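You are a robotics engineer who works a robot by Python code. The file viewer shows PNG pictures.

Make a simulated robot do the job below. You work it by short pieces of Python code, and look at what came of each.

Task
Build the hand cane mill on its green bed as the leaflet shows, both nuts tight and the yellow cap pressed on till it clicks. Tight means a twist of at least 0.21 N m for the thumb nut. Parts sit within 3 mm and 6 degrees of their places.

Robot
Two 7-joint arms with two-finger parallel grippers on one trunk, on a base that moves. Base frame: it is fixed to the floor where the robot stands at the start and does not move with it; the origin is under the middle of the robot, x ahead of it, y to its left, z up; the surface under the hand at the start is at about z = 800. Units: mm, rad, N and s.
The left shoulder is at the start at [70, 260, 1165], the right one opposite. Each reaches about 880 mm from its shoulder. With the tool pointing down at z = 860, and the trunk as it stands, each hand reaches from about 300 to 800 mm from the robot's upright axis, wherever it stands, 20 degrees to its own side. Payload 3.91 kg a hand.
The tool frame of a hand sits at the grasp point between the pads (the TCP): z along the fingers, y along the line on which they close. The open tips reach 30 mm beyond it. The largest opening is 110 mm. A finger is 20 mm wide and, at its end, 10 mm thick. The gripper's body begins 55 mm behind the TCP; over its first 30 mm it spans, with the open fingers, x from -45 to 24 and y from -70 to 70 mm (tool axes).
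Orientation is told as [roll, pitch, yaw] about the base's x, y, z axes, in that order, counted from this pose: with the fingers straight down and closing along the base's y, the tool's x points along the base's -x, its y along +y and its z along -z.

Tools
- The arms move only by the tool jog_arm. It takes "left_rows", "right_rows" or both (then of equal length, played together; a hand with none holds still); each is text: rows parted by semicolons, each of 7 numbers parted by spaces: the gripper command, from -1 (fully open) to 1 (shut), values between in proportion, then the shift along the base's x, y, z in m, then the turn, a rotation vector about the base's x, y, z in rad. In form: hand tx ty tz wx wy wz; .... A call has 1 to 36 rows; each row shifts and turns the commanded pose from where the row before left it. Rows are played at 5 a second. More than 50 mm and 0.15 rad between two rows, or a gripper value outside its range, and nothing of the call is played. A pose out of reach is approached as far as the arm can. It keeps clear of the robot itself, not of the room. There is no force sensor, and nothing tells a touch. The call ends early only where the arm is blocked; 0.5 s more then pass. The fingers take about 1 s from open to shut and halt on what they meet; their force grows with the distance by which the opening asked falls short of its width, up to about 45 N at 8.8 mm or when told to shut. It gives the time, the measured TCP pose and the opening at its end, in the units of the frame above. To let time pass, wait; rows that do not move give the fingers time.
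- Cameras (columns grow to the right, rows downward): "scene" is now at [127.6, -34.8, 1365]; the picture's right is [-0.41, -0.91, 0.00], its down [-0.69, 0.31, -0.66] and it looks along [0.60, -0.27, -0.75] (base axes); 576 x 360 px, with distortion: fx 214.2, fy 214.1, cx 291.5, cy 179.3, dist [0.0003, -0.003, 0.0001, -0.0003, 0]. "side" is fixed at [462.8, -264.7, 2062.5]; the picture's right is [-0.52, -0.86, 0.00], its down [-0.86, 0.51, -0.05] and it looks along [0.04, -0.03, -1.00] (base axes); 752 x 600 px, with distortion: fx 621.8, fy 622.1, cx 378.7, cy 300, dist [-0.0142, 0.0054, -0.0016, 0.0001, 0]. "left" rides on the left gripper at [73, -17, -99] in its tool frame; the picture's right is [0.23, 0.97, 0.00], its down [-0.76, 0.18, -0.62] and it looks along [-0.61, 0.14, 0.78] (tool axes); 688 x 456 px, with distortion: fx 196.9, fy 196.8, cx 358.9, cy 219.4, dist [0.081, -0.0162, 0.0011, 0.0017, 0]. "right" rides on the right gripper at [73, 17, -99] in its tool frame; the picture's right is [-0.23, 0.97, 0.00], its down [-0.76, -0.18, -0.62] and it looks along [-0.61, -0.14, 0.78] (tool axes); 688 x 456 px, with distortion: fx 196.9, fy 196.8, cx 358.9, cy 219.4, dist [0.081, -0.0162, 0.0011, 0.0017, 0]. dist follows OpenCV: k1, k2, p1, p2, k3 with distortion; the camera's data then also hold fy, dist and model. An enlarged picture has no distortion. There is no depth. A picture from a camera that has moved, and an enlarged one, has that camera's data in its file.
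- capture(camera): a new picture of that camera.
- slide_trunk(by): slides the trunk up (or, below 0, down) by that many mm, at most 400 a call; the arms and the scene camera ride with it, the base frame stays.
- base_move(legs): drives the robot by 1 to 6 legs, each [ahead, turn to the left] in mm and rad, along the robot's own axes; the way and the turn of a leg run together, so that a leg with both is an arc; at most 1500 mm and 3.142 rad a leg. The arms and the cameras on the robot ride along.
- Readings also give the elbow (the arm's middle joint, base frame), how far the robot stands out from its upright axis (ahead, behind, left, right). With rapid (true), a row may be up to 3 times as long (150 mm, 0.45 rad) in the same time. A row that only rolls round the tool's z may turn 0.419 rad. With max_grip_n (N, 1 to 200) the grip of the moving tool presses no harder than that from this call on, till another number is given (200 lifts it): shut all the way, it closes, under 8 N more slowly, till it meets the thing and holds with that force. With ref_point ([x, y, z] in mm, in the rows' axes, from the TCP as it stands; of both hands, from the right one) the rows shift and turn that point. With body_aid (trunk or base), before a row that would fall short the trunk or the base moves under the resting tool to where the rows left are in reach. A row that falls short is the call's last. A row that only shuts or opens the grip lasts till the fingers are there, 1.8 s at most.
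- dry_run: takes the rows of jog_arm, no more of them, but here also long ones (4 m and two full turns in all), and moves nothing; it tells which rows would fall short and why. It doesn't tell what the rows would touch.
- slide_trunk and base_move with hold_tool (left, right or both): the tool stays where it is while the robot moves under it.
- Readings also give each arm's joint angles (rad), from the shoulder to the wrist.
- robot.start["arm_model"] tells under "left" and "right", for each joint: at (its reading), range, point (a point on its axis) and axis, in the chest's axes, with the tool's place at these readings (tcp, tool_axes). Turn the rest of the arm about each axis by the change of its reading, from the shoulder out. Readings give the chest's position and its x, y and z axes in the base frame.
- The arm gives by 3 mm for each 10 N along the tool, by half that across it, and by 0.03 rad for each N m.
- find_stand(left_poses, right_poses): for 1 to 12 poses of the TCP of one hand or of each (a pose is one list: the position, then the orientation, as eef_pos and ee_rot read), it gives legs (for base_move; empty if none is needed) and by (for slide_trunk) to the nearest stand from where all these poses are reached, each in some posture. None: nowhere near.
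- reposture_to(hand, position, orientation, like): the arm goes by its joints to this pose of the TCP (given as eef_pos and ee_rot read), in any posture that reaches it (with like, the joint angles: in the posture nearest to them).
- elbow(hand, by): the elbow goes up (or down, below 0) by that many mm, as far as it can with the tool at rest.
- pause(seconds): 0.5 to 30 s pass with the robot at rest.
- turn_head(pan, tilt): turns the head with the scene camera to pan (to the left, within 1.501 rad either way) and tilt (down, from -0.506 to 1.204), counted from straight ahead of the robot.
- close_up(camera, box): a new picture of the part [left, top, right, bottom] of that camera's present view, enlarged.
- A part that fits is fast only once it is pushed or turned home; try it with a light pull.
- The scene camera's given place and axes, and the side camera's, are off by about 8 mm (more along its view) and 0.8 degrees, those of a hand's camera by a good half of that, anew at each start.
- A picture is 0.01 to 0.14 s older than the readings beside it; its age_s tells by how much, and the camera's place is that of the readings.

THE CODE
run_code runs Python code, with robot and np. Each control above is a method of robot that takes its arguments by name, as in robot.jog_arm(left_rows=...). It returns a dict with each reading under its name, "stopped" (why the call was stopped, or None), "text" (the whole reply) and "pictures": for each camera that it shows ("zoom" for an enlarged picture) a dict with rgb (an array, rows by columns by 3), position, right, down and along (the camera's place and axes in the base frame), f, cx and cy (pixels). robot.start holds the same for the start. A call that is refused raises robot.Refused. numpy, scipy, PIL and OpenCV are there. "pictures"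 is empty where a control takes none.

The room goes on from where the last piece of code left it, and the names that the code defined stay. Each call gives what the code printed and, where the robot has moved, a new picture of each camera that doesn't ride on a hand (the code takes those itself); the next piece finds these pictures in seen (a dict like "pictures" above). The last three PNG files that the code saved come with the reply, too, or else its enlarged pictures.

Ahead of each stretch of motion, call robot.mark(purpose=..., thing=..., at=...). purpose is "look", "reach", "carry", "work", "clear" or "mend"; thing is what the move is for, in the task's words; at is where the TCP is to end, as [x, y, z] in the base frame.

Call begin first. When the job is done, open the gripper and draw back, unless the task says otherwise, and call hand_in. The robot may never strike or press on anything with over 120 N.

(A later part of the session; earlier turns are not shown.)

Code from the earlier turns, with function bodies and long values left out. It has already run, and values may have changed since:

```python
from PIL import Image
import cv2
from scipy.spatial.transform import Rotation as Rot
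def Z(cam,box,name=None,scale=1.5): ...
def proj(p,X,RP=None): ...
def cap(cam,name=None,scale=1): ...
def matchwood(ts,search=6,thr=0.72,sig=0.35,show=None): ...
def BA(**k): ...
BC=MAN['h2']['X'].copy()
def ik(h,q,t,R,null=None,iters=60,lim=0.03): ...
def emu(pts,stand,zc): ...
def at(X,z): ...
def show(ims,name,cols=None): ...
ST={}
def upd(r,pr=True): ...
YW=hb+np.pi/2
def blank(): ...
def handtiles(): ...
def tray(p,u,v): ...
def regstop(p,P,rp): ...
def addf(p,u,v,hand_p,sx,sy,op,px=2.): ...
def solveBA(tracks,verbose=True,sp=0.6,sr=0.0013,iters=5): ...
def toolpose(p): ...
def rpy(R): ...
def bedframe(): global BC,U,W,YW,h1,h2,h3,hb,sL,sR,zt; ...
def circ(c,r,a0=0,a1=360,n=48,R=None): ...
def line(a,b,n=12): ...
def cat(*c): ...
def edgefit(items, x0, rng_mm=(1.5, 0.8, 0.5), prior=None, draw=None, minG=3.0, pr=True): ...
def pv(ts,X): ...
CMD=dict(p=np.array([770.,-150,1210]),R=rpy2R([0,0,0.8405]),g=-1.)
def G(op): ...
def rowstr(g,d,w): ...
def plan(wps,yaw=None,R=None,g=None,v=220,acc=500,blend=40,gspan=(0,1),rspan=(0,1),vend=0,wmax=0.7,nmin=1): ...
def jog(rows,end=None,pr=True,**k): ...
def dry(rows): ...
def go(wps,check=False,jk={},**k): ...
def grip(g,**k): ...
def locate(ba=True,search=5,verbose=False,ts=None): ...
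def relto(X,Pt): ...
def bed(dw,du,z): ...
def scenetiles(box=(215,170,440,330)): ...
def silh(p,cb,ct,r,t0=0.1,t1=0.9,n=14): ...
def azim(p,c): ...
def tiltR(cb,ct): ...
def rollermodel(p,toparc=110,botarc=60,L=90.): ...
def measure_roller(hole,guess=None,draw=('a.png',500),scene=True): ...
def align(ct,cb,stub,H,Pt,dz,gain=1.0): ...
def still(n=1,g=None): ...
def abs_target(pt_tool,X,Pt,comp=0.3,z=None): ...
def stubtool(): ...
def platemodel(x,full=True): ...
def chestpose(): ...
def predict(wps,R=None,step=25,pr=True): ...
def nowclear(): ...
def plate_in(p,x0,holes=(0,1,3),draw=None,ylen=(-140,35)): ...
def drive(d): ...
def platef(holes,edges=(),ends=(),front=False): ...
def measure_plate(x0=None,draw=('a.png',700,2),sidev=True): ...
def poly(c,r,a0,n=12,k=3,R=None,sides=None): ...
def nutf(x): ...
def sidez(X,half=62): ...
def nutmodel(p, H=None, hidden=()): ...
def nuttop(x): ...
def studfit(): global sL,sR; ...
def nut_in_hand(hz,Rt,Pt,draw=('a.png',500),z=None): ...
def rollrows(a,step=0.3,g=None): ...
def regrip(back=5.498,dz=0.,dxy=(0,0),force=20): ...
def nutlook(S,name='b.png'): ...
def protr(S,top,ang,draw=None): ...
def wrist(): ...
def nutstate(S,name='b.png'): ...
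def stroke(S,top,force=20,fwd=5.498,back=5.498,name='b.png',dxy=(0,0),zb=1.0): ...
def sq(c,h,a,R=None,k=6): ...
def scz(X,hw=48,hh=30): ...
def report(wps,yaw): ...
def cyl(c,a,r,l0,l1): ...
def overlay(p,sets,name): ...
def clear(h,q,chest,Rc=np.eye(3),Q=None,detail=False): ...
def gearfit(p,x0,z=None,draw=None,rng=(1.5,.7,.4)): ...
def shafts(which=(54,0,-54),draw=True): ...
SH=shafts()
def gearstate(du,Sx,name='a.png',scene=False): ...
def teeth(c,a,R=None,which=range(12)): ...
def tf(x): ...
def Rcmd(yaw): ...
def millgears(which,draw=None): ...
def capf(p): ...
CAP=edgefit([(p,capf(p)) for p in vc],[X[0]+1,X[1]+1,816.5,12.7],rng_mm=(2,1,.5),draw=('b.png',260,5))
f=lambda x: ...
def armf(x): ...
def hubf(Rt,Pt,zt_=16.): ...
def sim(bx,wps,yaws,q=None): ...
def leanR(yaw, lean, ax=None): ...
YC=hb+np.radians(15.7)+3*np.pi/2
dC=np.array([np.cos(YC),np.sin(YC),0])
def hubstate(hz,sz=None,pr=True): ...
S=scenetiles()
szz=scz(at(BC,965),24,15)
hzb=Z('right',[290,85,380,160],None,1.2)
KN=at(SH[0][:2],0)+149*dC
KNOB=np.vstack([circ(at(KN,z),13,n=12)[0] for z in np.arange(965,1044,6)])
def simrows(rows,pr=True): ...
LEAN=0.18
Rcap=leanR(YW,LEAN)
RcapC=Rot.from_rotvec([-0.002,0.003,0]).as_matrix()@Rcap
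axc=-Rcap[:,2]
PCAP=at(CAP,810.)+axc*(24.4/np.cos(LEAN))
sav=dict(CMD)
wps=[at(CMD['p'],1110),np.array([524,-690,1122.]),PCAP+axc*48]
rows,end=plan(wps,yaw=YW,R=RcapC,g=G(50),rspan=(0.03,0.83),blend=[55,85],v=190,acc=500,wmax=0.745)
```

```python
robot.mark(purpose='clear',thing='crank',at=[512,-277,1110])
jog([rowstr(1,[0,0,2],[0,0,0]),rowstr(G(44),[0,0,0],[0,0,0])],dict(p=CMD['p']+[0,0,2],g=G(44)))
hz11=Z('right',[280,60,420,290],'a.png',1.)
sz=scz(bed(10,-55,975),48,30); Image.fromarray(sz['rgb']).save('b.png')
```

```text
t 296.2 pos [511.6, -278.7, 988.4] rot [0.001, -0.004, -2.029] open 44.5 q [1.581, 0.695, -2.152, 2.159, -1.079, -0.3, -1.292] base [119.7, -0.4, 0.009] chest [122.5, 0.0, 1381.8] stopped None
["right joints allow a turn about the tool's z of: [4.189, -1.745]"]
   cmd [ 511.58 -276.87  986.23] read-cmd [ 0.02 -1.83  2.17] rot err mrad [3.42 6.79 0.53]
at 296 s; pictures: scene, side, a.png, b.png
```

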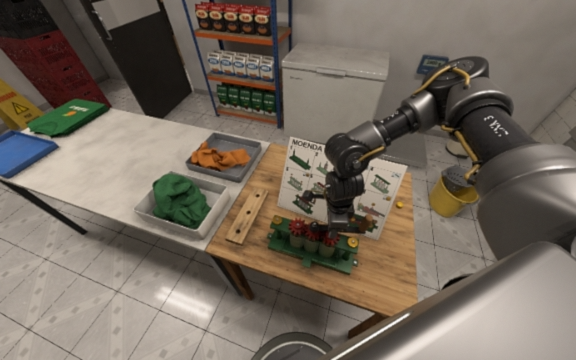

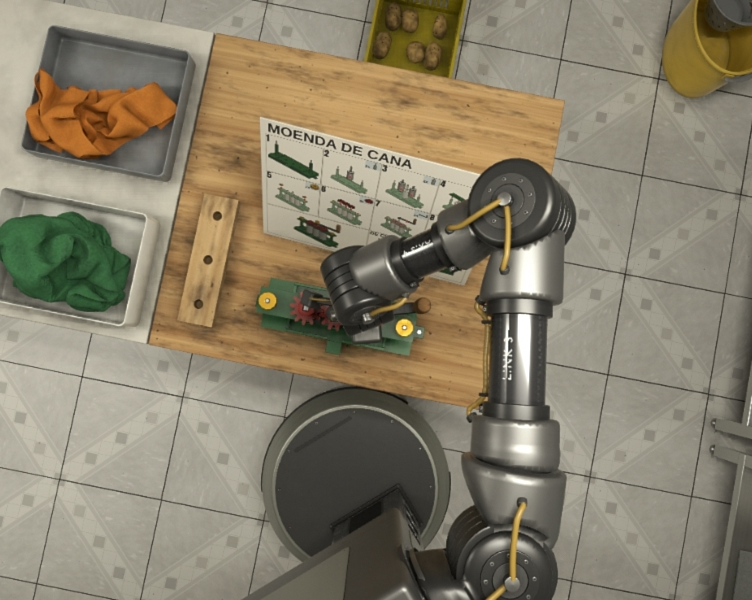

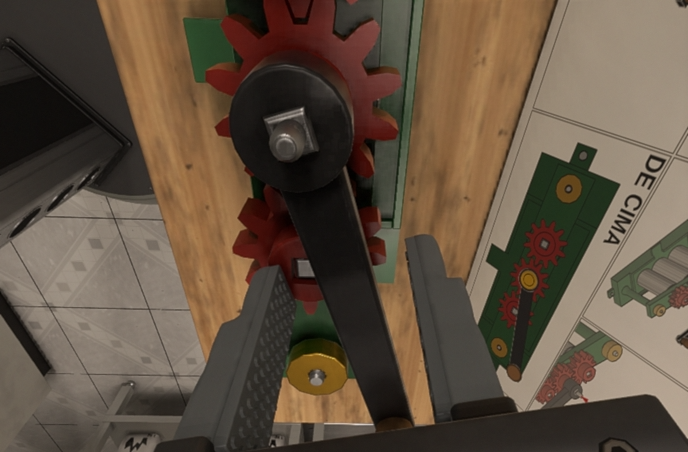

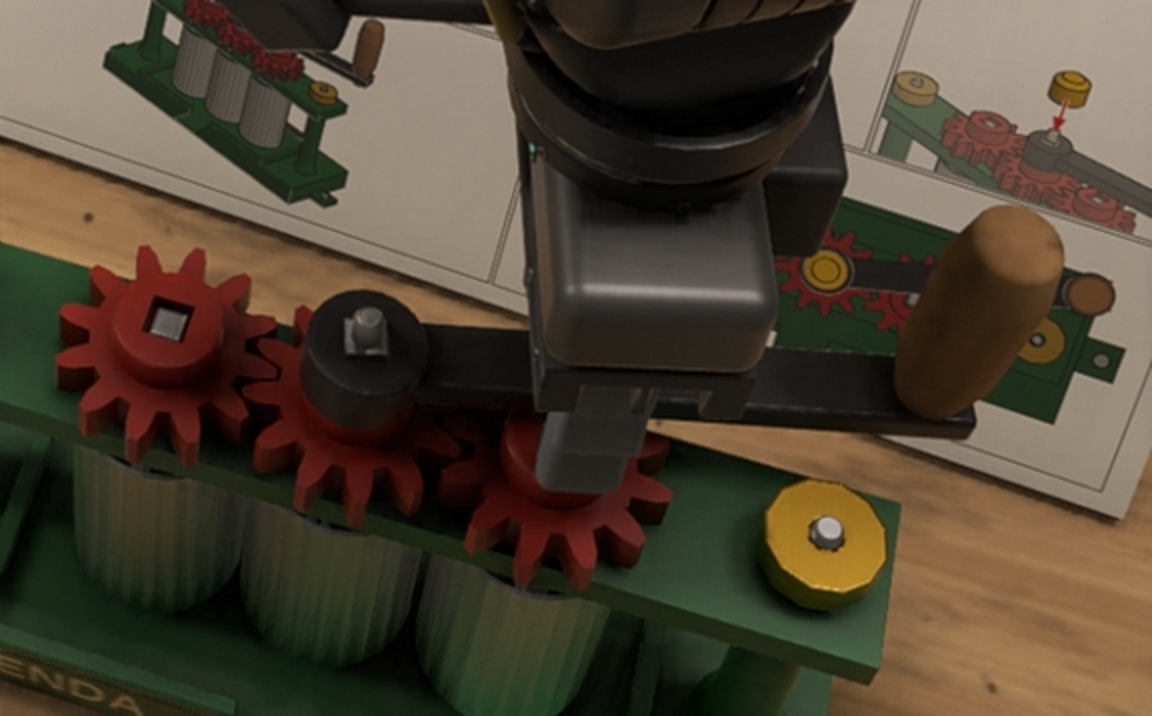

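```python
ts,Rt,Pt=locate()
pinH=Z('right',[315,105,360,145],None,1.2)
robot.mark(purpose='reach',thing='yellow cap',at=[float(v) for v in PCAP])
wps=[at(CMD['p'],1110),np.array([524,-690,1122.]),PCAP+axc*48]
rows,end=plan(wps,yaw=YW,R=RcapC,g=G(50),rspan=(0.03,0.83),blend=[55,85],v=190,acc=500,wmax=0.745)
t=dry(rows)
if 'every row' in t:
    jog(rows,end); nowclear()
    ts,Rt,Pt=locate()
    hc=cap('right','a.png',1.5)
```

```text
right matches 14 median off [ 0.29  0.33 -0.01]
tool by camera [ 512.27 -278.63  988.14] rpy mrad [    1.46    -4.65 -2031.37] | minus cmd [ 0.69 -1.76  1.91] [ 2.64  6.66 -1.84]
dry: every row is in reach
t 303.4 pos [546.8, -673.9, 883.3] rot [-0.003, -0.18, 0.844] open 49.6 q [1.197, 1.138, -2.115, 0.953, -0.583, 0.452, 0.792] base [119.6, -0.4, 0.009] chest [122.0, -1.3, 1379.6] stopped None
["right joints allow a turn about the tool's z of: [3.142, -4.014]"]
   cmd [ 546.84 -672.76  881.62] read-cmd [-0.04 -1.14  1.68] rot err mrad [ 0.04 -5.2   0.37]
clear {'upper': 249, 'fore': 86, 'j5': 73, 'j6': 76, 'flange': 75, 'body': 57, 'cam': 145, 'fing': 93}
right matches 9 median off [-0.86  0.31 -0.  ]
tool by camera [ 546.59 -674.55  883.54] rpy mrad [  -3.38 -180.31  844.2 ] | minus cmd [-0.25 -1.78  1.92] [ 0.02 -5.69  0.5 ]
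at 303 s; pictures: scene, side, a.png
```

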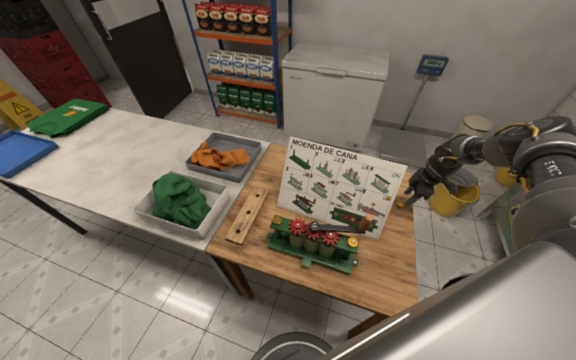

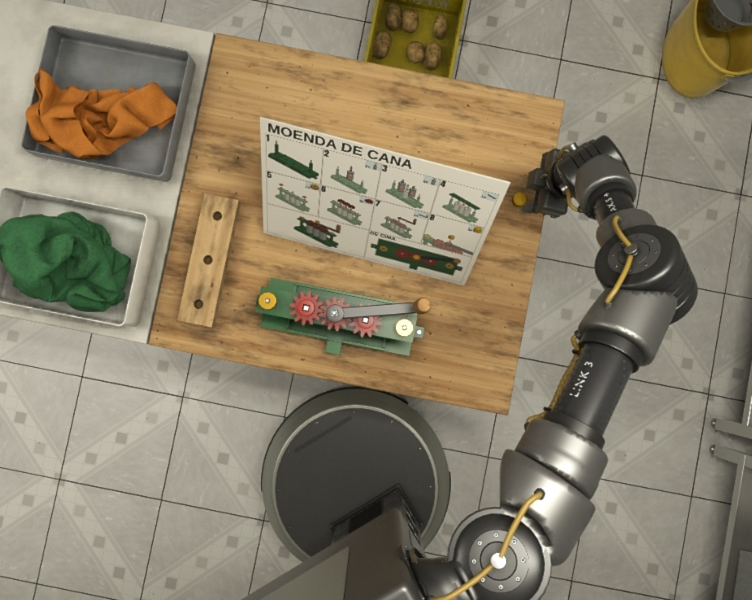

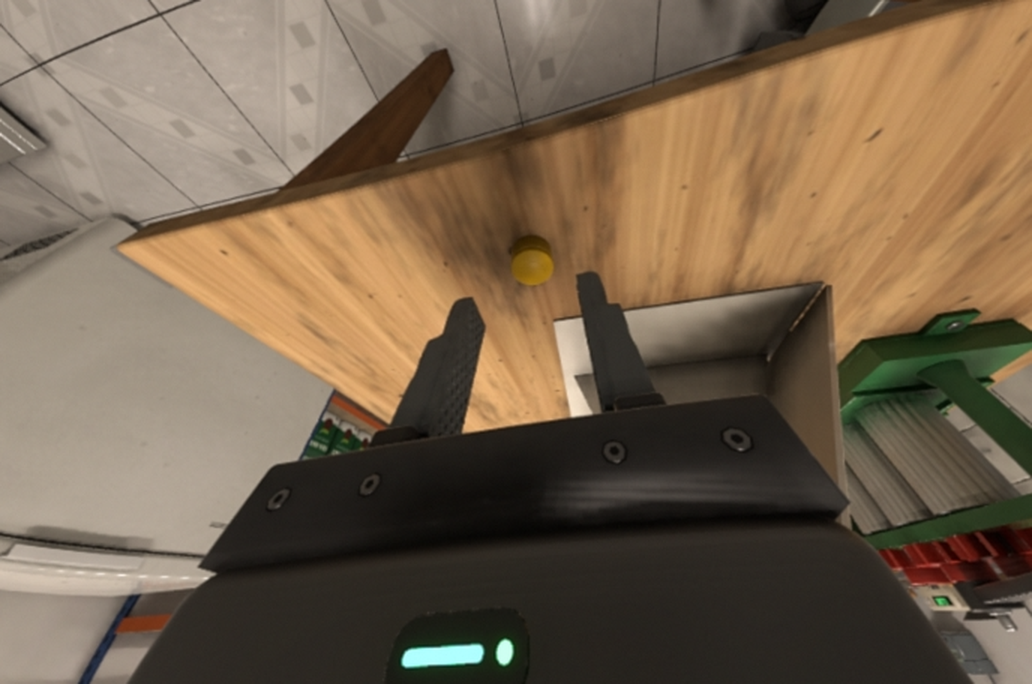

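```python
S=scenetiles(); matchwood(S,sig=0.3); BA(verbose=False,iters=3); bedframe()
u,v=proj(hc,CAP[:3])[0]
cz=Z('right',[int(u-30),int(v-22),int(u+30),int(v+18)],None,1.2)
cs=sidez(at(CAP,810)); cc=scz(at(CAP,810),20,13)
ms=Z('side',[310,270,450,360],'b.png',1.5)
msc=scz(bed(15,-65,985),40,25); Image.fromarray(msc['rgb']).save('c.png')
u,v=proj(cs,at(CAP,812))[0]
show([cv2.resize(cz['rgb'],(600,400)),cv2.resize(cc['rgb'],(640,400)),cv2.resize(cs['rgb'][int(v-130):int(v+130),int(u-195):int(u+195)],(600,400)),cv2.resize(pinH['rgb'],(600,400))],'a.png',2)
```

```text
scene matches 99 median off [ 0.04  0.04 -0.  ]
at 303 s; pictures: b.png, c.png, a.png
```

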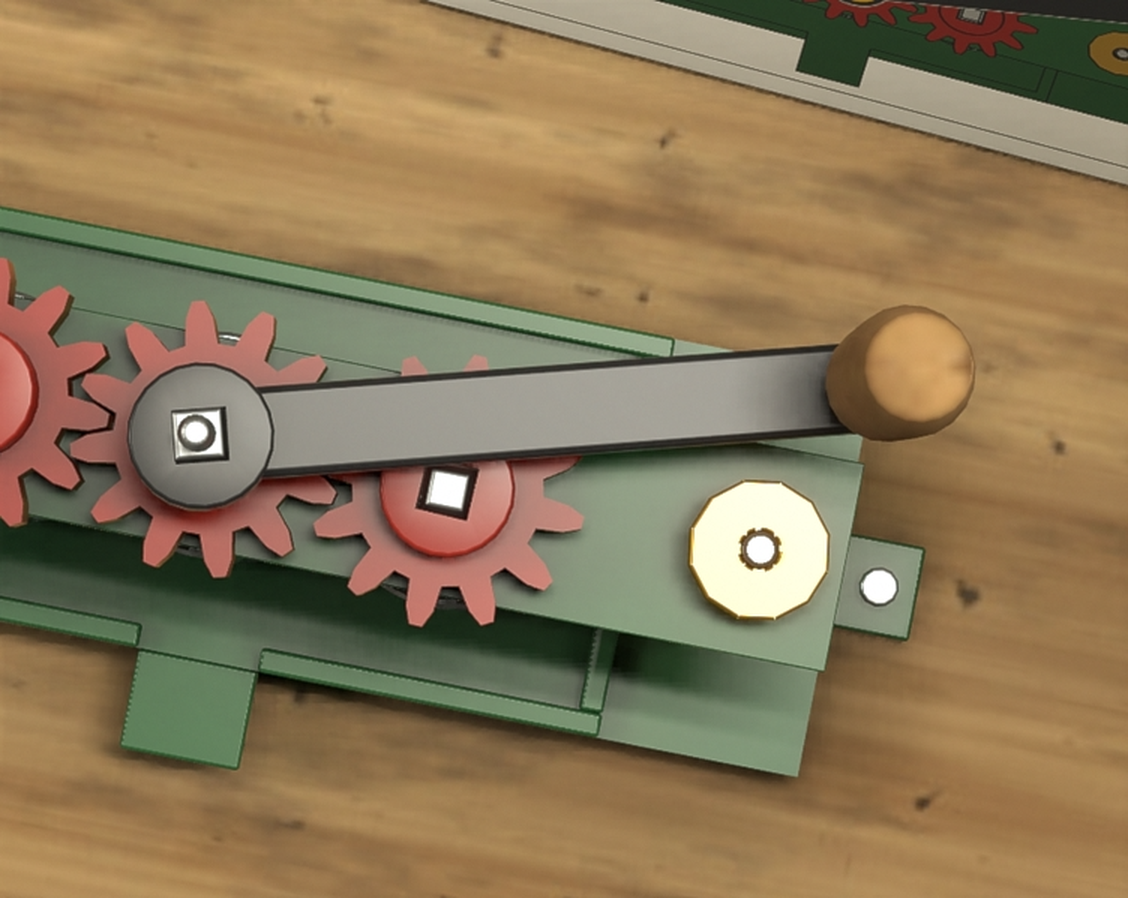

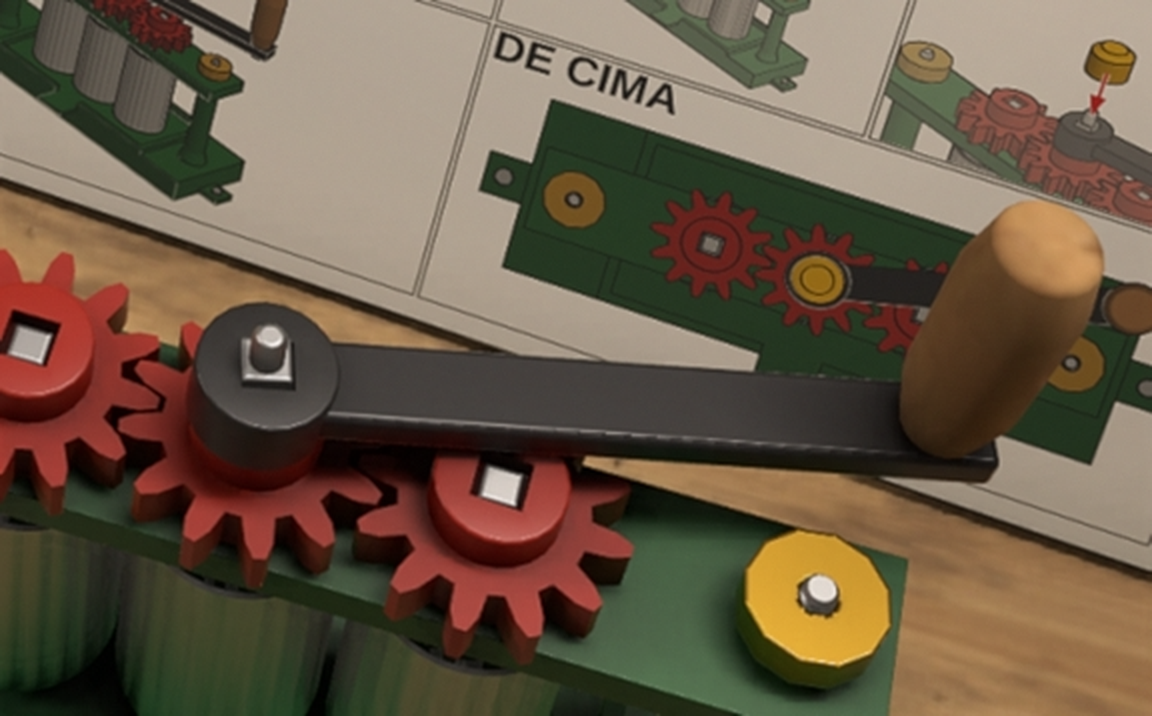

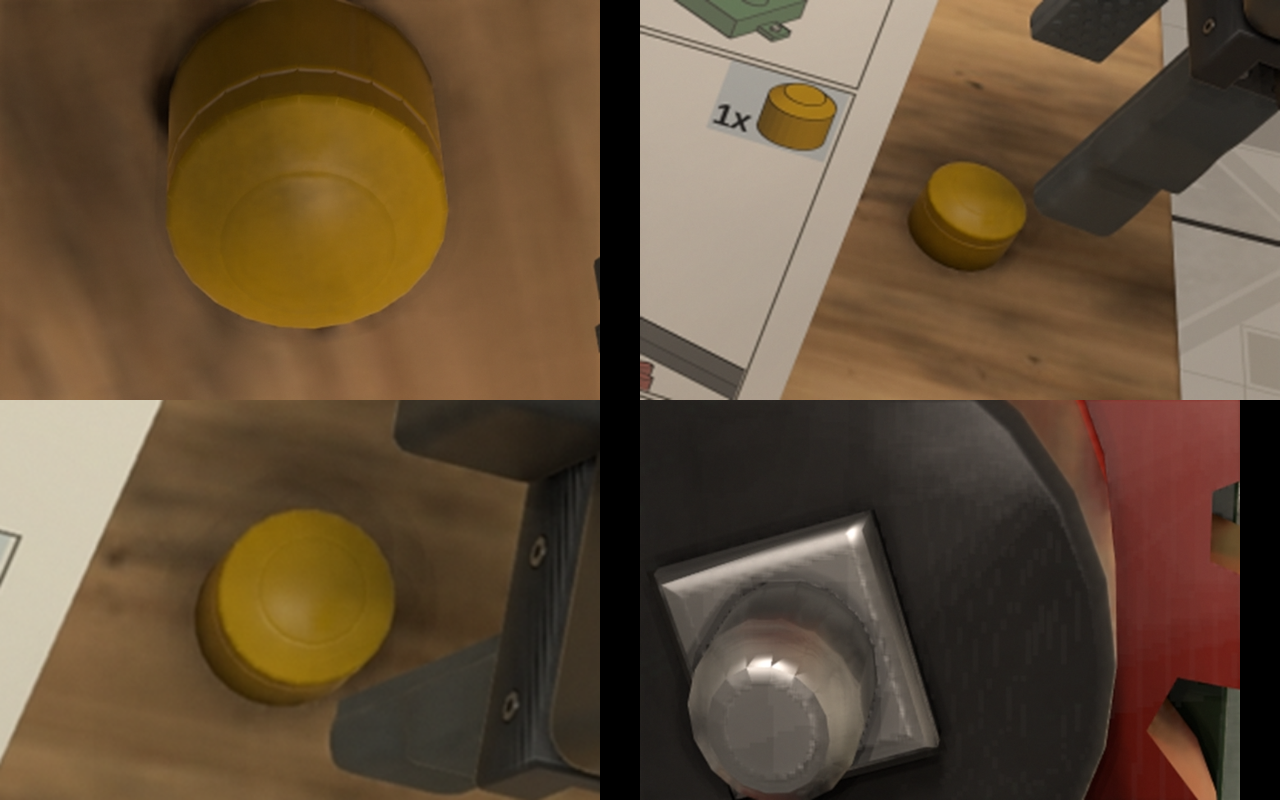

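```python
cz=Z('right',[int(proj(hc,CAP[:3])[0][0]-36),int(proj(hc,CAP[:3])[0][1]-28),int(proj(hc,CAP[:3])[0][0]+36),int(proj(hc,CAP[:3])[0][1]+20)],None,1.2)
def capm(p):
    def f(x):
        a=azim(p,np.array(x[:3]))
        return cat(circ(x[:3],x[3],n=36),circ([x[0],x[1],x[4]],x[5],a-70,a+70,14))
    return f
xc=edgefit([(p,capm(p)) for p in (cz,cs,cc)],[*CAP[:2],816.,12.7,800.8,13.],rng_mm=(1.2,.7,.4),minG=1.5,draw=('a.png',400))
xp=edgefit([(p,lambda x:circ(x[:3],x[3],n=20)) for p in (pinH,ms,msc)],[*SH[0][:2],984.,2.4],rng_mm=(.8,.5,.3),minG=1.5,draw=('b.png',350))
def armm(x):
    d=np.array([np.cos(x[0])*np.cos(x[1]),np.sin(x[0])*np.cos(x[1]),-np.sin(x[1])]); n=np.array([-np.sin(x[0]),np.cos(x[0]),0]); c=np.array([*SH[0][:2],x[2]])+x[4]*n
    return cat(line(c+d*22+n*x[3],c+d*130+n*x[3],24),line(c+d*22-n*x[3],c+d*130-n*x[3],24))
xa=edgefit([(p,armm) for p in (ms,msc)],[YC,0.02,966.5,8.5,0],rng_mm=(1.5,.8,.5),minG=1.5,draw=('c.png',600))
print('crank yaw vs bed %.1f deg, sag %.1f deg'%(np.degrees(xa[0]-YW-np.pi),np.degrees(xa[1])))
```

```text
fit [555.45, -663.109, 815.097, 12.888, 799.368, 12.992] n 150 med 0.05 inl 0.99
fit [536.508, -229.479, 983.589, 2.489] n 60 med 0.08 inl 0.78
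fit [4.253, 0.017, 966.251, 8.309, -0.189] n 93 med 0.06 inl 0.80
crank yaw vs bed 15.4 deg, sag 1.0 deg
at 303 s; pictures: a.png, b.png, c.png
```

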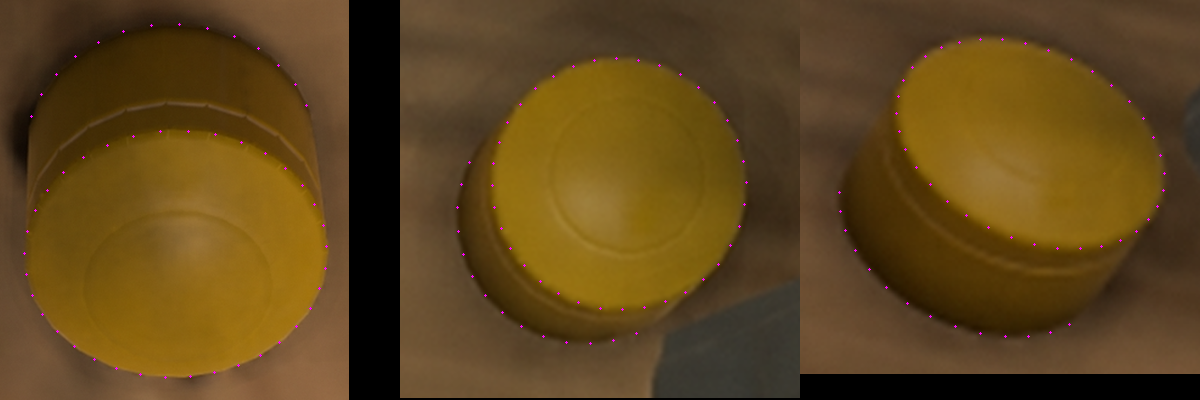

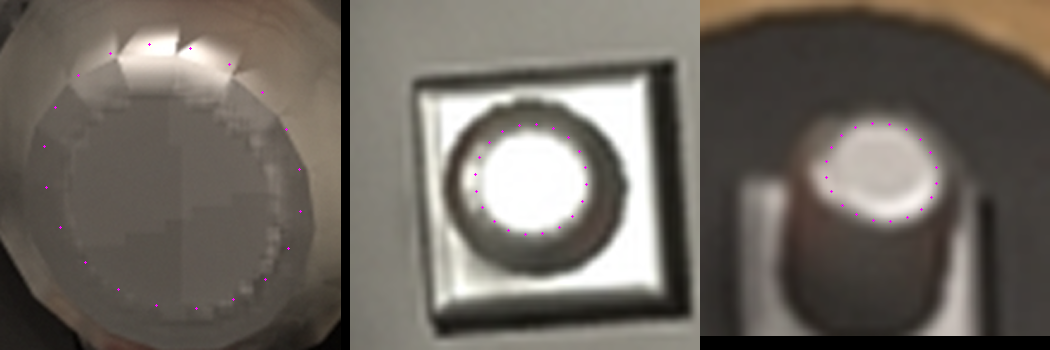

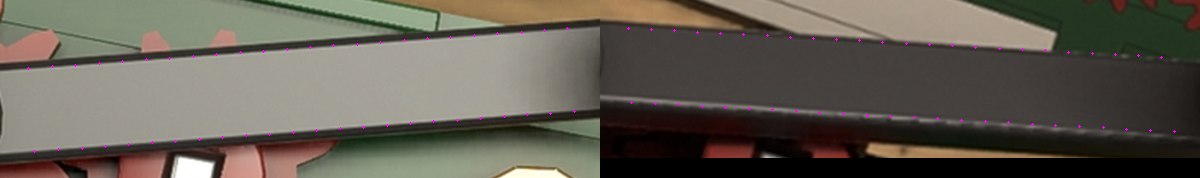

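```python
CAP=np.array([xc[0],xc[1],xc[2],xc[3]]); PIN=np.array([536.48,-229.4,983.8])
PCAP=at(CAP,809.5)+axc*(24.2/np.cos(LEAN)); print(PCAP)
tg=PCAP-np.array([-0.2,-1.3,1.3])
rows,end=plan([tg],g=G(42),v=100,acc=300)
simrows(rows)
jog(rows,end); nowclear()
ts,Rt,Pt=locate()
cz2=Z('right',[310,150,410,240],'a.png',1.)
xc2=edgefit([(cz2,lambda x:circ([x[0],x[1],815.1],x[2],n=36))],[*CAP[:2],12.9],rng_mm=(1.2,.7,.4),minG=1.5)
print('cap mid in tool',Rt.T@(np.r_[xc2[:2],809.5]-Pt))
```

```text
[ 552.52 -666.4   833.7 ]
0 [ 547. -672.  878.] [ 1.18  1.13 -2.11  0.94 -0.58  0.45  0.8 ] True leaf body 55 knob body 228
1 [ 549. -670.  865.] [ 1.14  1.1  -2.11  0.9  -0.55  0.47  0.81] True leaf body 55 knob body 227
2 [ 551. -668.  849.] [ 1.09  1.06 -2.1   0.84 -0.51  0.49  0.83] True leaf j5 47 knob body 227
3 [ 552. -666.  837.] [ 1.05  1.02 -2.09  0.79 -0.48  0.51  0.84] True leaf j5 39 knob body 227
4 [ 553. -665.  832.] [ 1.04  1.01 -2.09  0.78 -0.47  0.52  0.85] True leaf j5 37 knob fore 225
t 304.7 pos [553.4, -666.8, 833.6] rot [-0.001, -0.18, 0.844] open 42.6 q [1.03, 1.012, -2.073, 0.761, -0.482, 0.525, 0.829] base [119.7, -0.4, 0.009] chest [122.2, -1.3, 1379.7] stopped None
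["right joints allow a turn about the tool's z of: [2.967, -4.189]"]
   cmd [ 552.72 -665.1   832.4 ] read-cmd [ 0.68 -1.7   1.2 ] rot err mrad [ 1.35 -3.73  0.72]
clear {'upper': 202, 'fore': 50, 'j5': 37, 'j6': 73, 'flange': 75, 'body': 55, 'cam': 144, 'fing': 99}
right matches 2 median off [-0.13  2.02 -0.02]
tool by camera [ 553.46 -667.05  833.49] rpy mrad [  -2.19 -180.43  844.  ] | minus cmd [ 0.74 -1.95  1.09] [ 0.89 -4.89  0.52]
fit [555.237, -663.423, 12.735] n 35 med 0.07 inl 0.94
cap mid in tool [ 0.48  1.14 24.29]
at 305 s; pictures: scene, side, a.png
```

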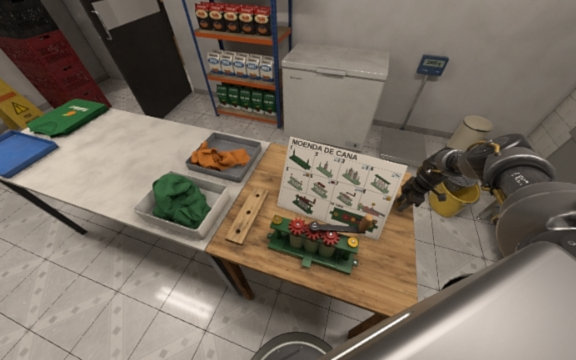

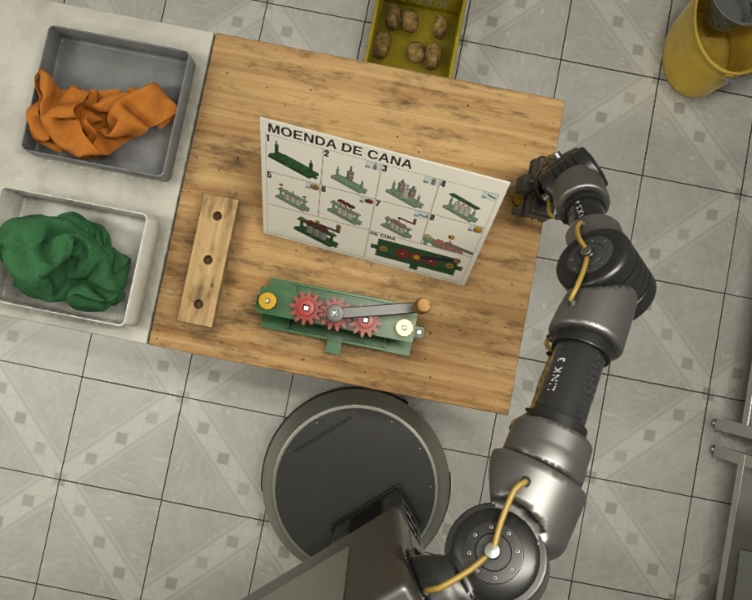

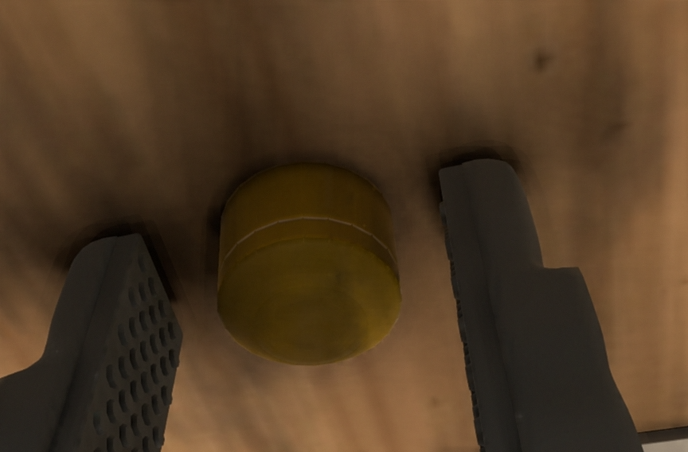

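```python
grip(1.0,max_grip_n=200)
cz3=Z('right',[310,150,410,240],'a.png',1.)
Rg2,Pg2=toolpose(cz3)
def caphand(p,x0,draw=None,free=False):
    # cap in the tool frame: rim centre x,y,z and the tilt of its axis about the tool's y
    Rt,Pt=toolpose(p)
    def f(x):
        Rm=Rt@Rot.from_rotvec([0,x[3],0]).as_matrix()@RC0
        c=Pt+Rt@x[:3]; a=azim(p,c)
        return cat(circ(c,12.85,a+125,a+235,14,R=Rm),circ(c,12.85,a-50,a+50,14,R=Rm),circ(c-Rm[:,2]*SEAM,13.0,a-50,a+50,14,R=Rm),circ(c-Rm[:,2]*15.6,13.0,a-50,a+50,14,R=Rm))
    x=edgefit([(p,f)],x0,rng_mm=(1.2,.7,.4),minG=0.8,draw=draw,prior=[5,5,1,0.1])
    return x
RC0=Rg2.T.copy()
xs=edgefit([(p,lambda x,p=p:circ([*CAP[:2],x[0]],13.0,azim(p,CAP[:3])-60,azim(p,CAP[:3])+60,16)) for p in (cz,)],[811.],rng_mm=(1,.6,.4),minG=1.)
SEAM=CAP[2]-xs[0]; print('seam',SEAM)
c0=Rg2.T@(np.r_[xc2[:2],815.1]-Pg2); c0[1]=0; print(c0)
xch=caphand(cz3,[*c0,0],draw=('b.png',600))
```

```text
t 305.5 pos [552.8, -666.2, 834.0] rot [-0.001, -0.18, 0.844] open 24.6 q [1.031, 1.014, -2.073, 0.763, -0.482, 0.525, 0.829] base [119.6, -0.4, 0.009] chest [121.9, -1.1, 1379.7] stopped None
["right joints allow a turn about the tool's z of: [2.967, -4.189]"]
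   cmd [ 552.72 -665.1   832.4 ] read-cmd [ 0.08 -1.1   1.6 ] rot err mrad [ 1.35 -3.73  0.72]
fit [811.673] n 16 med 0.04 inl 1.00
seam 3.4237910230639272
[-0.28  0.   19.16]
fit [-0.805, -0.088, 20.144, 0.002] n 60 med 0.06 inl 0.95
at 306 s; pictures: scene, side, a.png, b.png
```

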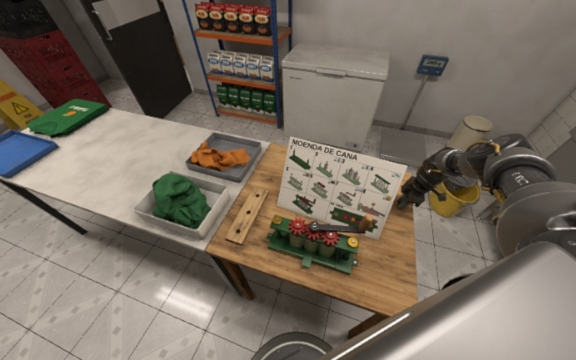

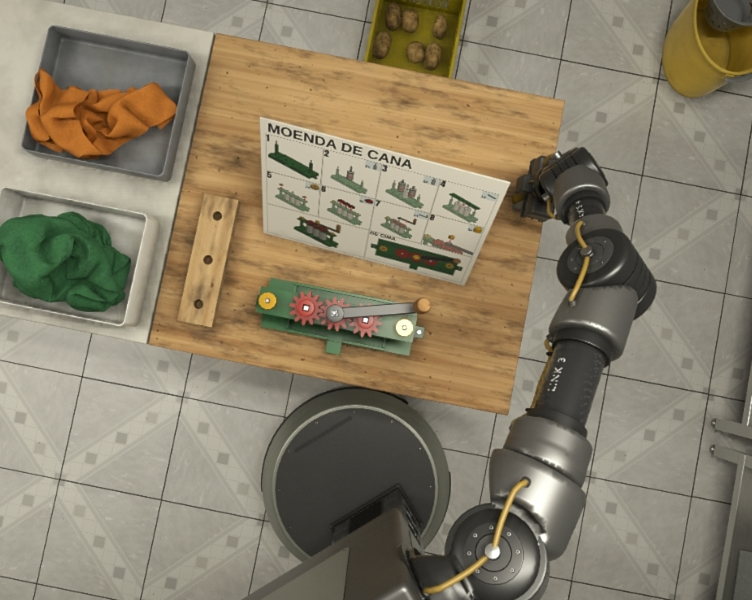

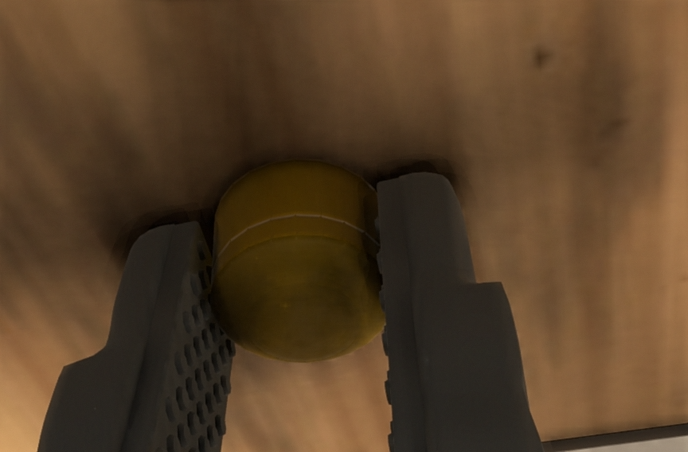

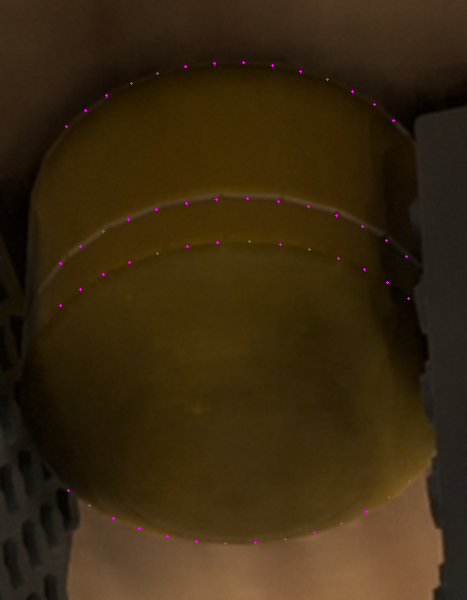

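```python
RIM_T=np.array([-0.6,-0.1,19.7]); DOWN_T=RC0@np.array([0,0,-1.]); BOT_T=RIM_T+15.6*DOWN_T; print(BOT_T)
Pfin=at(PIN,990.5)-Rg2@BOT_T; print(Pfin)
robot.mark(purpose='carry',thing='yellow cap',at=[float(Pfin[0]),float(Pfin[1]),float(Pfin[2]-16)])
tg=Pfin-np.array([0.5,-2.0,0.8])
wps=[np.array([524,-692,1122.]),at(tg,1108),tg]
rows,end=plan(wps,blend=[90,65],v=210,acc=400)
simrows(rows)
t=dry(rows)
if 'every row' in t:
    jog(rows,end); nowclear()
    ts,Rt,Pt=locate()
    cz4=Z('right',[310,150,410,240],'a.png',1.)
    xch=caphand(cz4,[*RIM_T,0],draw=('c.png',500))
    sz=scz(at(PIN,995),32,20); Image.fromarray(sz['rgb']).save('b.png')
```

```text
[ 2.21 -0.05 35.04]
[ 533.61 -232.39 1025.37]
0 [ 552. -666.  840.] [ 1.06  1.03 -2.08  0.8  -0.5   0.5   0.83] True leaf j5 41 knob body 226
1 [ 550. -668.  861.] [ 1.13  1.09 -2.09  0.89 -0.55  0.46  0.81] True leaf body 53 knob body 226
2 [ 546. -671.  897.] [ 1.24  1.17 -2.1   1.01 -0.64  0.42  0.78] True leaf body 51 knob body 225
3 [ 542. -675.  937.] [ 1.38  1.24 -2.12  1.11 -0.75  0.38  0.74] True leaf body 51 knob body 228
4 [ 538. -679.  977.] [ 1.51  1.31 -2.12  1.17 -0.88  0.35  0.7 ] True leaf body 55 knob body 231
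5 [ 534. -682. 1017.] [ 1.64  1.36 -2.11  1.22 -1.03  0.31  0.65] True leaf body 61 knob body 237
6 [ 530. -684. 1057.] [ 1.77  1.4  -2.09  1.25 -1.18  0.28  0.61] True leaf fing 83 knob body 247
7 [ 527. -671. 1094.] [ 1.88  1.44 -2.04  1.33 -1.32  0.22  0.64] True leaf fing 75 knob fing 241
8 [ 526. -638. 1115.] [ 1.94  1.47 -2.    1.49 -1.39  0.17  0.76] True leaf fing 56 knob fing 211
9 [ 526. -598. 1119.] [ 1.95  1.48 -1.98  1.66 -1.39  0.14  0.92] True leaf fing 35 knob fing 174
10 [ 527. -558. 1118.] [ 1.94  1.46 -1.98  1.81 -1.36  0.11  1.08] True leaf fing 25 knob fing 136
11 [ 527. -518. 1117.] [ 1.92  1.43 -1.98  1.94 -1.33  0.08  1.24] True leaf fing 24 knob fing 99
12 [ 528. -477. 1115.] [ 1.91  1.38 -1.98  2.05 -1.3   0.05  1.4 ] True leaf fing 44 knob fing 67
13 [ 529. -437. 1114.] [ 1.89  1.31 -1.98  2.14 -1.27  0.02  1.55] True leaf fing 68 knob fing 45
14 [ 530. -397. 1113.] [ 1.86  1.22 -1.97  2.22 -1.24 -0.02  1.71] True leaf fing 91 knob fing 39
15 [ 531. -357. 1112.] [ 1.84  1.12 -1.97  2.28 -1.21 -0.06  1.86] True leaf fing 115 knob fing 45
16 [ 531. -317. 1111.] [ 1.82  1.01 -1.96  2.32 -1.19 -0.1   2.01] True leaf fing 139 knob fing 66
17 [ 532. -277. 1108.] [ 1.8   0.88 -1.95  2.35 -1.18 -0.13  2.16] True leaf fing 161 knob fing 92
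18 [ 533. -243. 1088.] [ 1.74  0.77 -1.95  2.33 -1.16 -0.2   2.24] True leaf fing 172 knob fing 112
19 [ 533. -231. 1054.] [ 1.65  0.72 -1.97  2.28 -1.12 -0.29  2.22] True leaf fing 163 knob cam 85
20 [ 533. -230. 1032.] [ 1.59  0.71 -1.99  2.25 -1.09 -0.34  2.18] True leaf fing 152 knob cam 64
21 [ 533. -230. 1025.] [ 1.57  0.71 -1.99  2.23 -1.08 -0.35  2.16] True leaf fing 149 knob cam 58
dry: every row is in reach
t 310.4 pos [530.7, -232.8, 1027.6] rot [-0.005, -0.179, 0.844] open 24.6 q [1.58, 0.724, -1.993, 2.248, -1.084, -0.36, 2.164] base [119.6, -0.4, 0.009] chest [121.3, -0.5, 1380.3] stopped None
["right joints allow a turn about the tool's z of: [0.698, -5.061]"]
   cmd [ 533.11 -230.39 1024.57] read-cmd [-2.41 -2.41  3.03] rot err mrad [-2.02 -6.01  0.02]
clear {'upper': 264, 'fore': 277, 'j5': 280, 'j6': 261, 'flange': 222, 'body': 181, 'cam': 241, 'fing': 149}
right matches 19 median off [ 0.45 -0.91 -0.01]
tool by camera [ 531.22 -233.21 1026.76] rpy mrad [  -5.34 -180.01  843.36] | minus cmd [-1.89 -2.82  2.19] [-1.49 -6.93 -0.69]
fit [-0.131, 0.278, 19.084, 0.001] n 60 med 0.05 inl 0.93
at 310 s; pictures: scene, side, a.png, c.png, b.png
```

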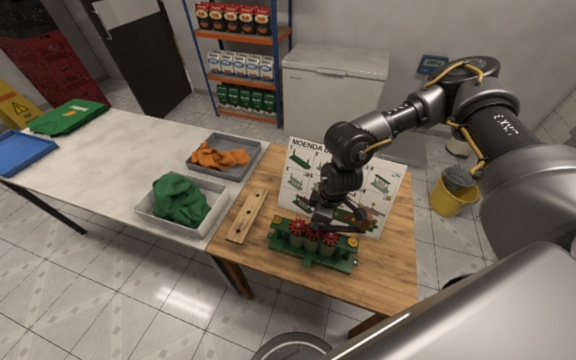

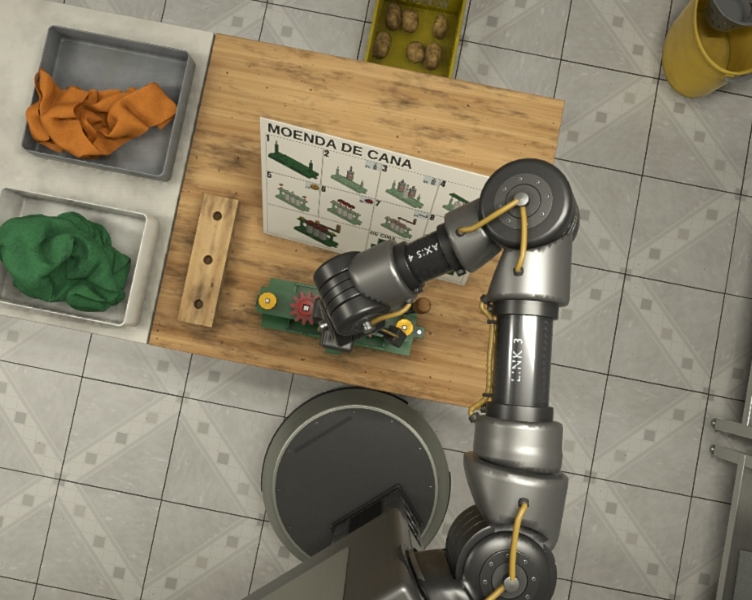

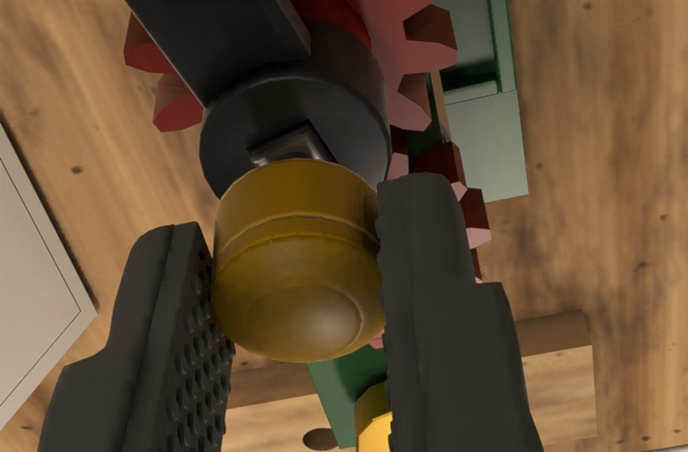

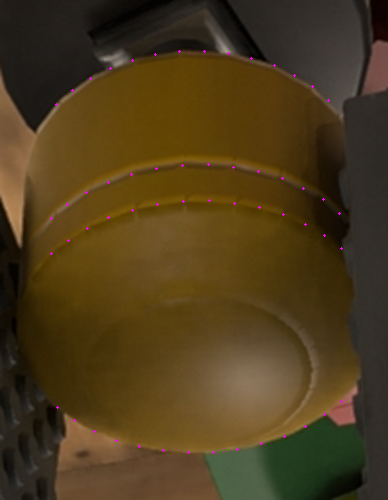

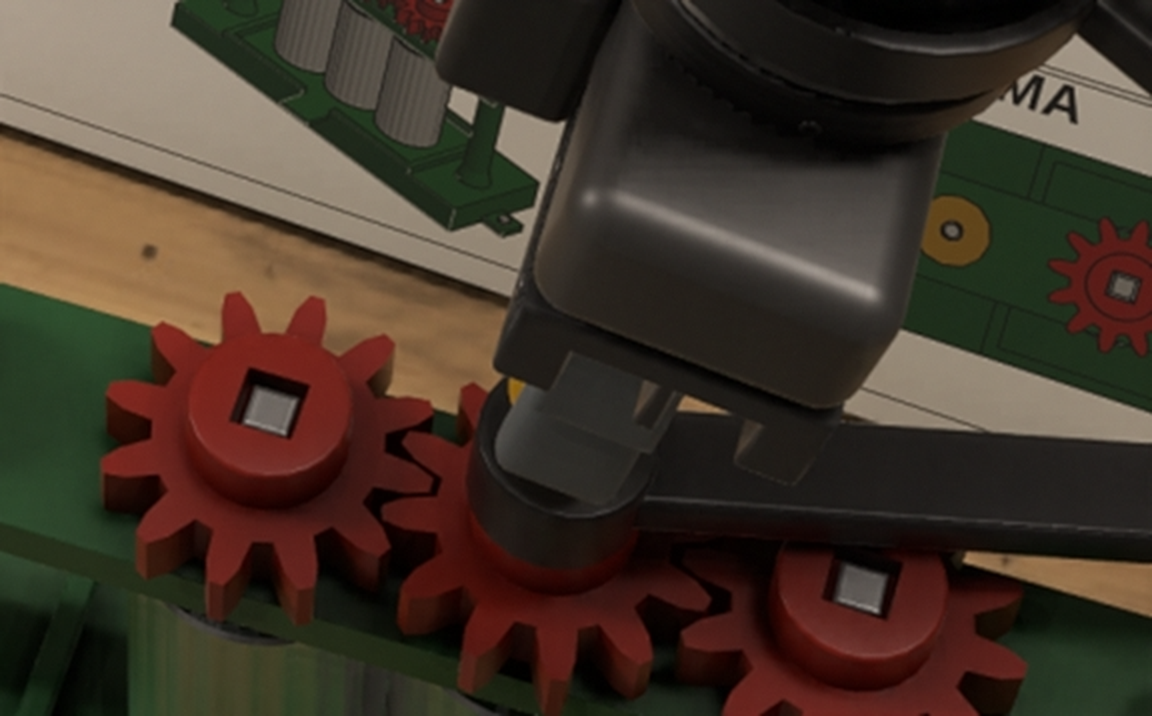

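```python
RIM_T=np.array([-0.4,0.1,19.45]); BOT_T=RIM_T+15.6*DOWN_T
def capstate(p,draw=None):
    Rt,Pt=toolpose(p); b=Pt+Rt@BOT_T; a=azim(p,at(PIN,972))
    xh=edgefit([(p,lambda x:circ([x[0],x[1],971.8],15.6,a-85,a+85,30))],[*PIN[:2]],rng_mm=(1,.6,.3),minG=0.8,draw=draw)
    dn=Rt@DOWN_T
    print('cap bottom',b,'minus pin',b-PIN,'| minus hub seen',b[:2]-xh,'axis tilt mrad',dn[:2]*1e3)
    return b,Rt,Pt,xh
b,Rt,Pt,xh_=capstate(cz4,('a.png',600))
xh0=edgefit([(p,lambda x:circ(x[:3],x[3],n=40)) for p in (ms,msc)],[*PIN[:2],971.8,15.6],rng_mm=(1,.6,.3),minG=1.5,draw=('b.png',400))
```

```text
fit [536.603, -229.819] n 30 med 0.08 inl 0.93
cap bottom [ 533.81 -230.35  992.1 ] minus pin [-2.67 -0.95  8.3 ] | minus hub seen [-2.79 -0.53] axis tilt mrad [ 0.67 -2.35]
fit [536.464, -229.611, 971.651, 15.445] n 80 med 0.09 inl 0.86
at 310 s; pictures: a.png, b.png
```

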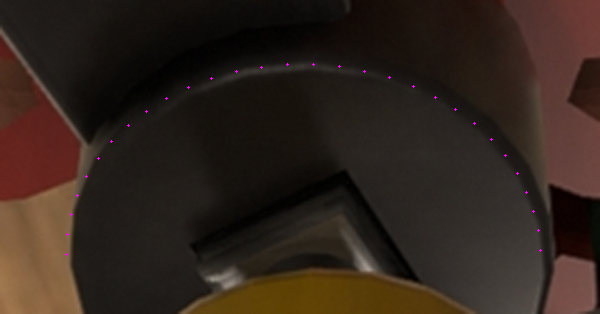

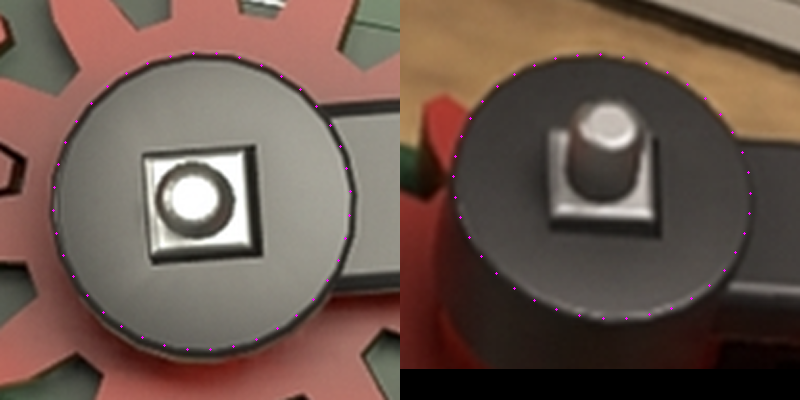

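```python
d=np.array([2.2,0.65,-6.5])
rows,end=plan([CMD['p']+d],v=20,acc=80,nmin=3)
jog(rows,end)
ts,Rt,Pt=locate()
cz5=Z('right',[310,150,410,240],'a.png',1.)
b,Rt,Pt,xh_=capstate(cz5)
```

```text
t 311.3 pos [535.8, -231.9, 1021.7] rot [-0.003, -0.179, 0.844] open 24.6 q [1.566, 0.717, -1.991, 2.224, -1.077, -0.361, 2.147] base [119.7, -0.4, 0.009] chest [121.6, -1.3, 1381.2] stopped None
["right joints allow a turn about the tool's z of: [0.873, -5.061]"]
   cmd [ 535.31 -229.74 1018.07] read-cmd [ 0.49 -2.16  3.63] rot err mrad [-0.71 -4.54  0.37]
right matches 18 median off [ 0.02  0.02 -0.01]
tool by camera [ 535.38 -231.83 1021.21] rpy mrad [  -4.35 -178.54  843.19] | minus cmd [ 0.07 -2.09  3.15] [-1.94 -5.23 -0.67]
fit [536.63, -229.731] n 30 med 0.09 inl 0.93
cap bottom [ 537.91 -228.99  986.54] minus pin [1.43 0.41 2.74] | minus hub seen [1.28 0.74] axis tilt mrad [-1.03 -2.8 ]
at 311 s; pictures: scene, side, a.png
```

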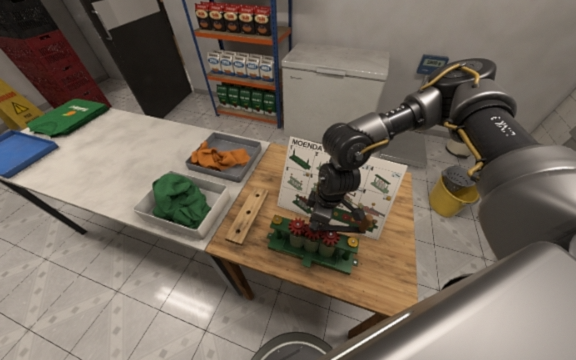

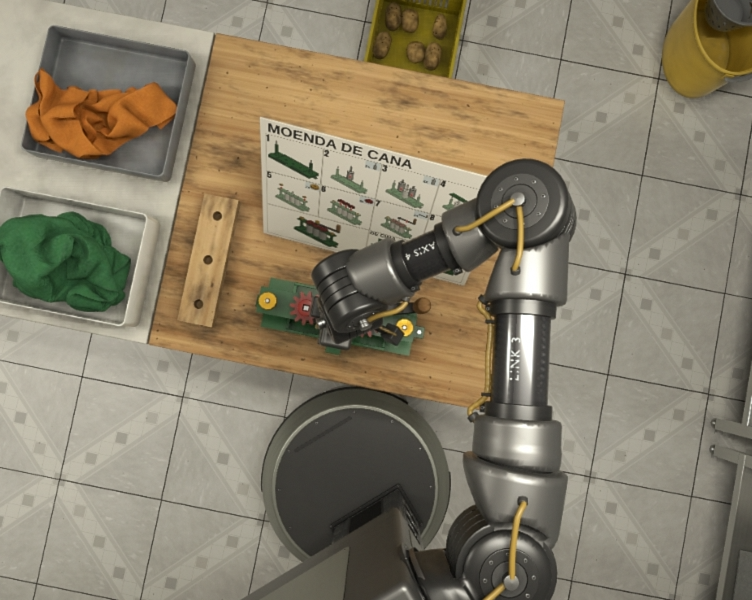

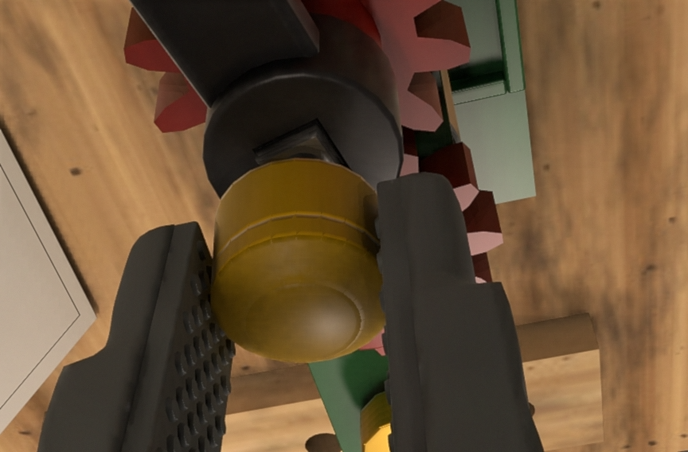

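```python
d=np.array([-1.05,-0.4,0])
rows,end=plan([CMD['p']+d+[0,0,-1.5],CMD['p']+d+[0,0,-8.5]],v=15,acc=60,blend=1,nmin=4)
jog(rows,end)
ts,Rt,Pt=locate()
cz6=Z('right',[310,150,410,240],'a.png',1.)
b,Rt,Pt,xh_=capstate(cz6)
xch=caphand(cz6,[*RIM_T,0])
```

```text
t 312.5 pos [536.0, -230.4, 1020.3] rot [-0.007, -0.185, 0.847] open 24.6 q [1.559, 0.721, -1.99, 2.218, -1.072, -0.37, 2.136] base [119.7, -0.4, 0.009] chest [119.6, 1.7, 1381.0] stopped None
["right joints allow a turn about the tool's z of: [0.873, -5.061]"]
   cmd [ 534.26 -230.14 1009.57] read-cmd [ 1.74 -0.26 10.73] rot err mrad [  1.18 -11.46   2.64]
right matches 18 median off [-0.43 -0.41 -0.01]
tool by camera [ 535.41 -231.5  1020.09] rpy mrad [  -8.02 -184.58  844.75] | minus cmd [ 1.15 -1.36 10.52] [  0.18 -11.94   0.21]
fit [536.85, -229.672] n 30 med 0.09 inl 0.90
cap bottom [ 538.18 -228.58  985.44] minus pin [1.7  0.82 1.64] | minus hub seen [1.33 1.09] axis tilt mrad [ 5.68 -0.69]
fit [-0.091, 0.389, 18.979, -0.0] n 58 med 0.06 inl 0.95
at 313 s; pictures: scene, side, a.png
```

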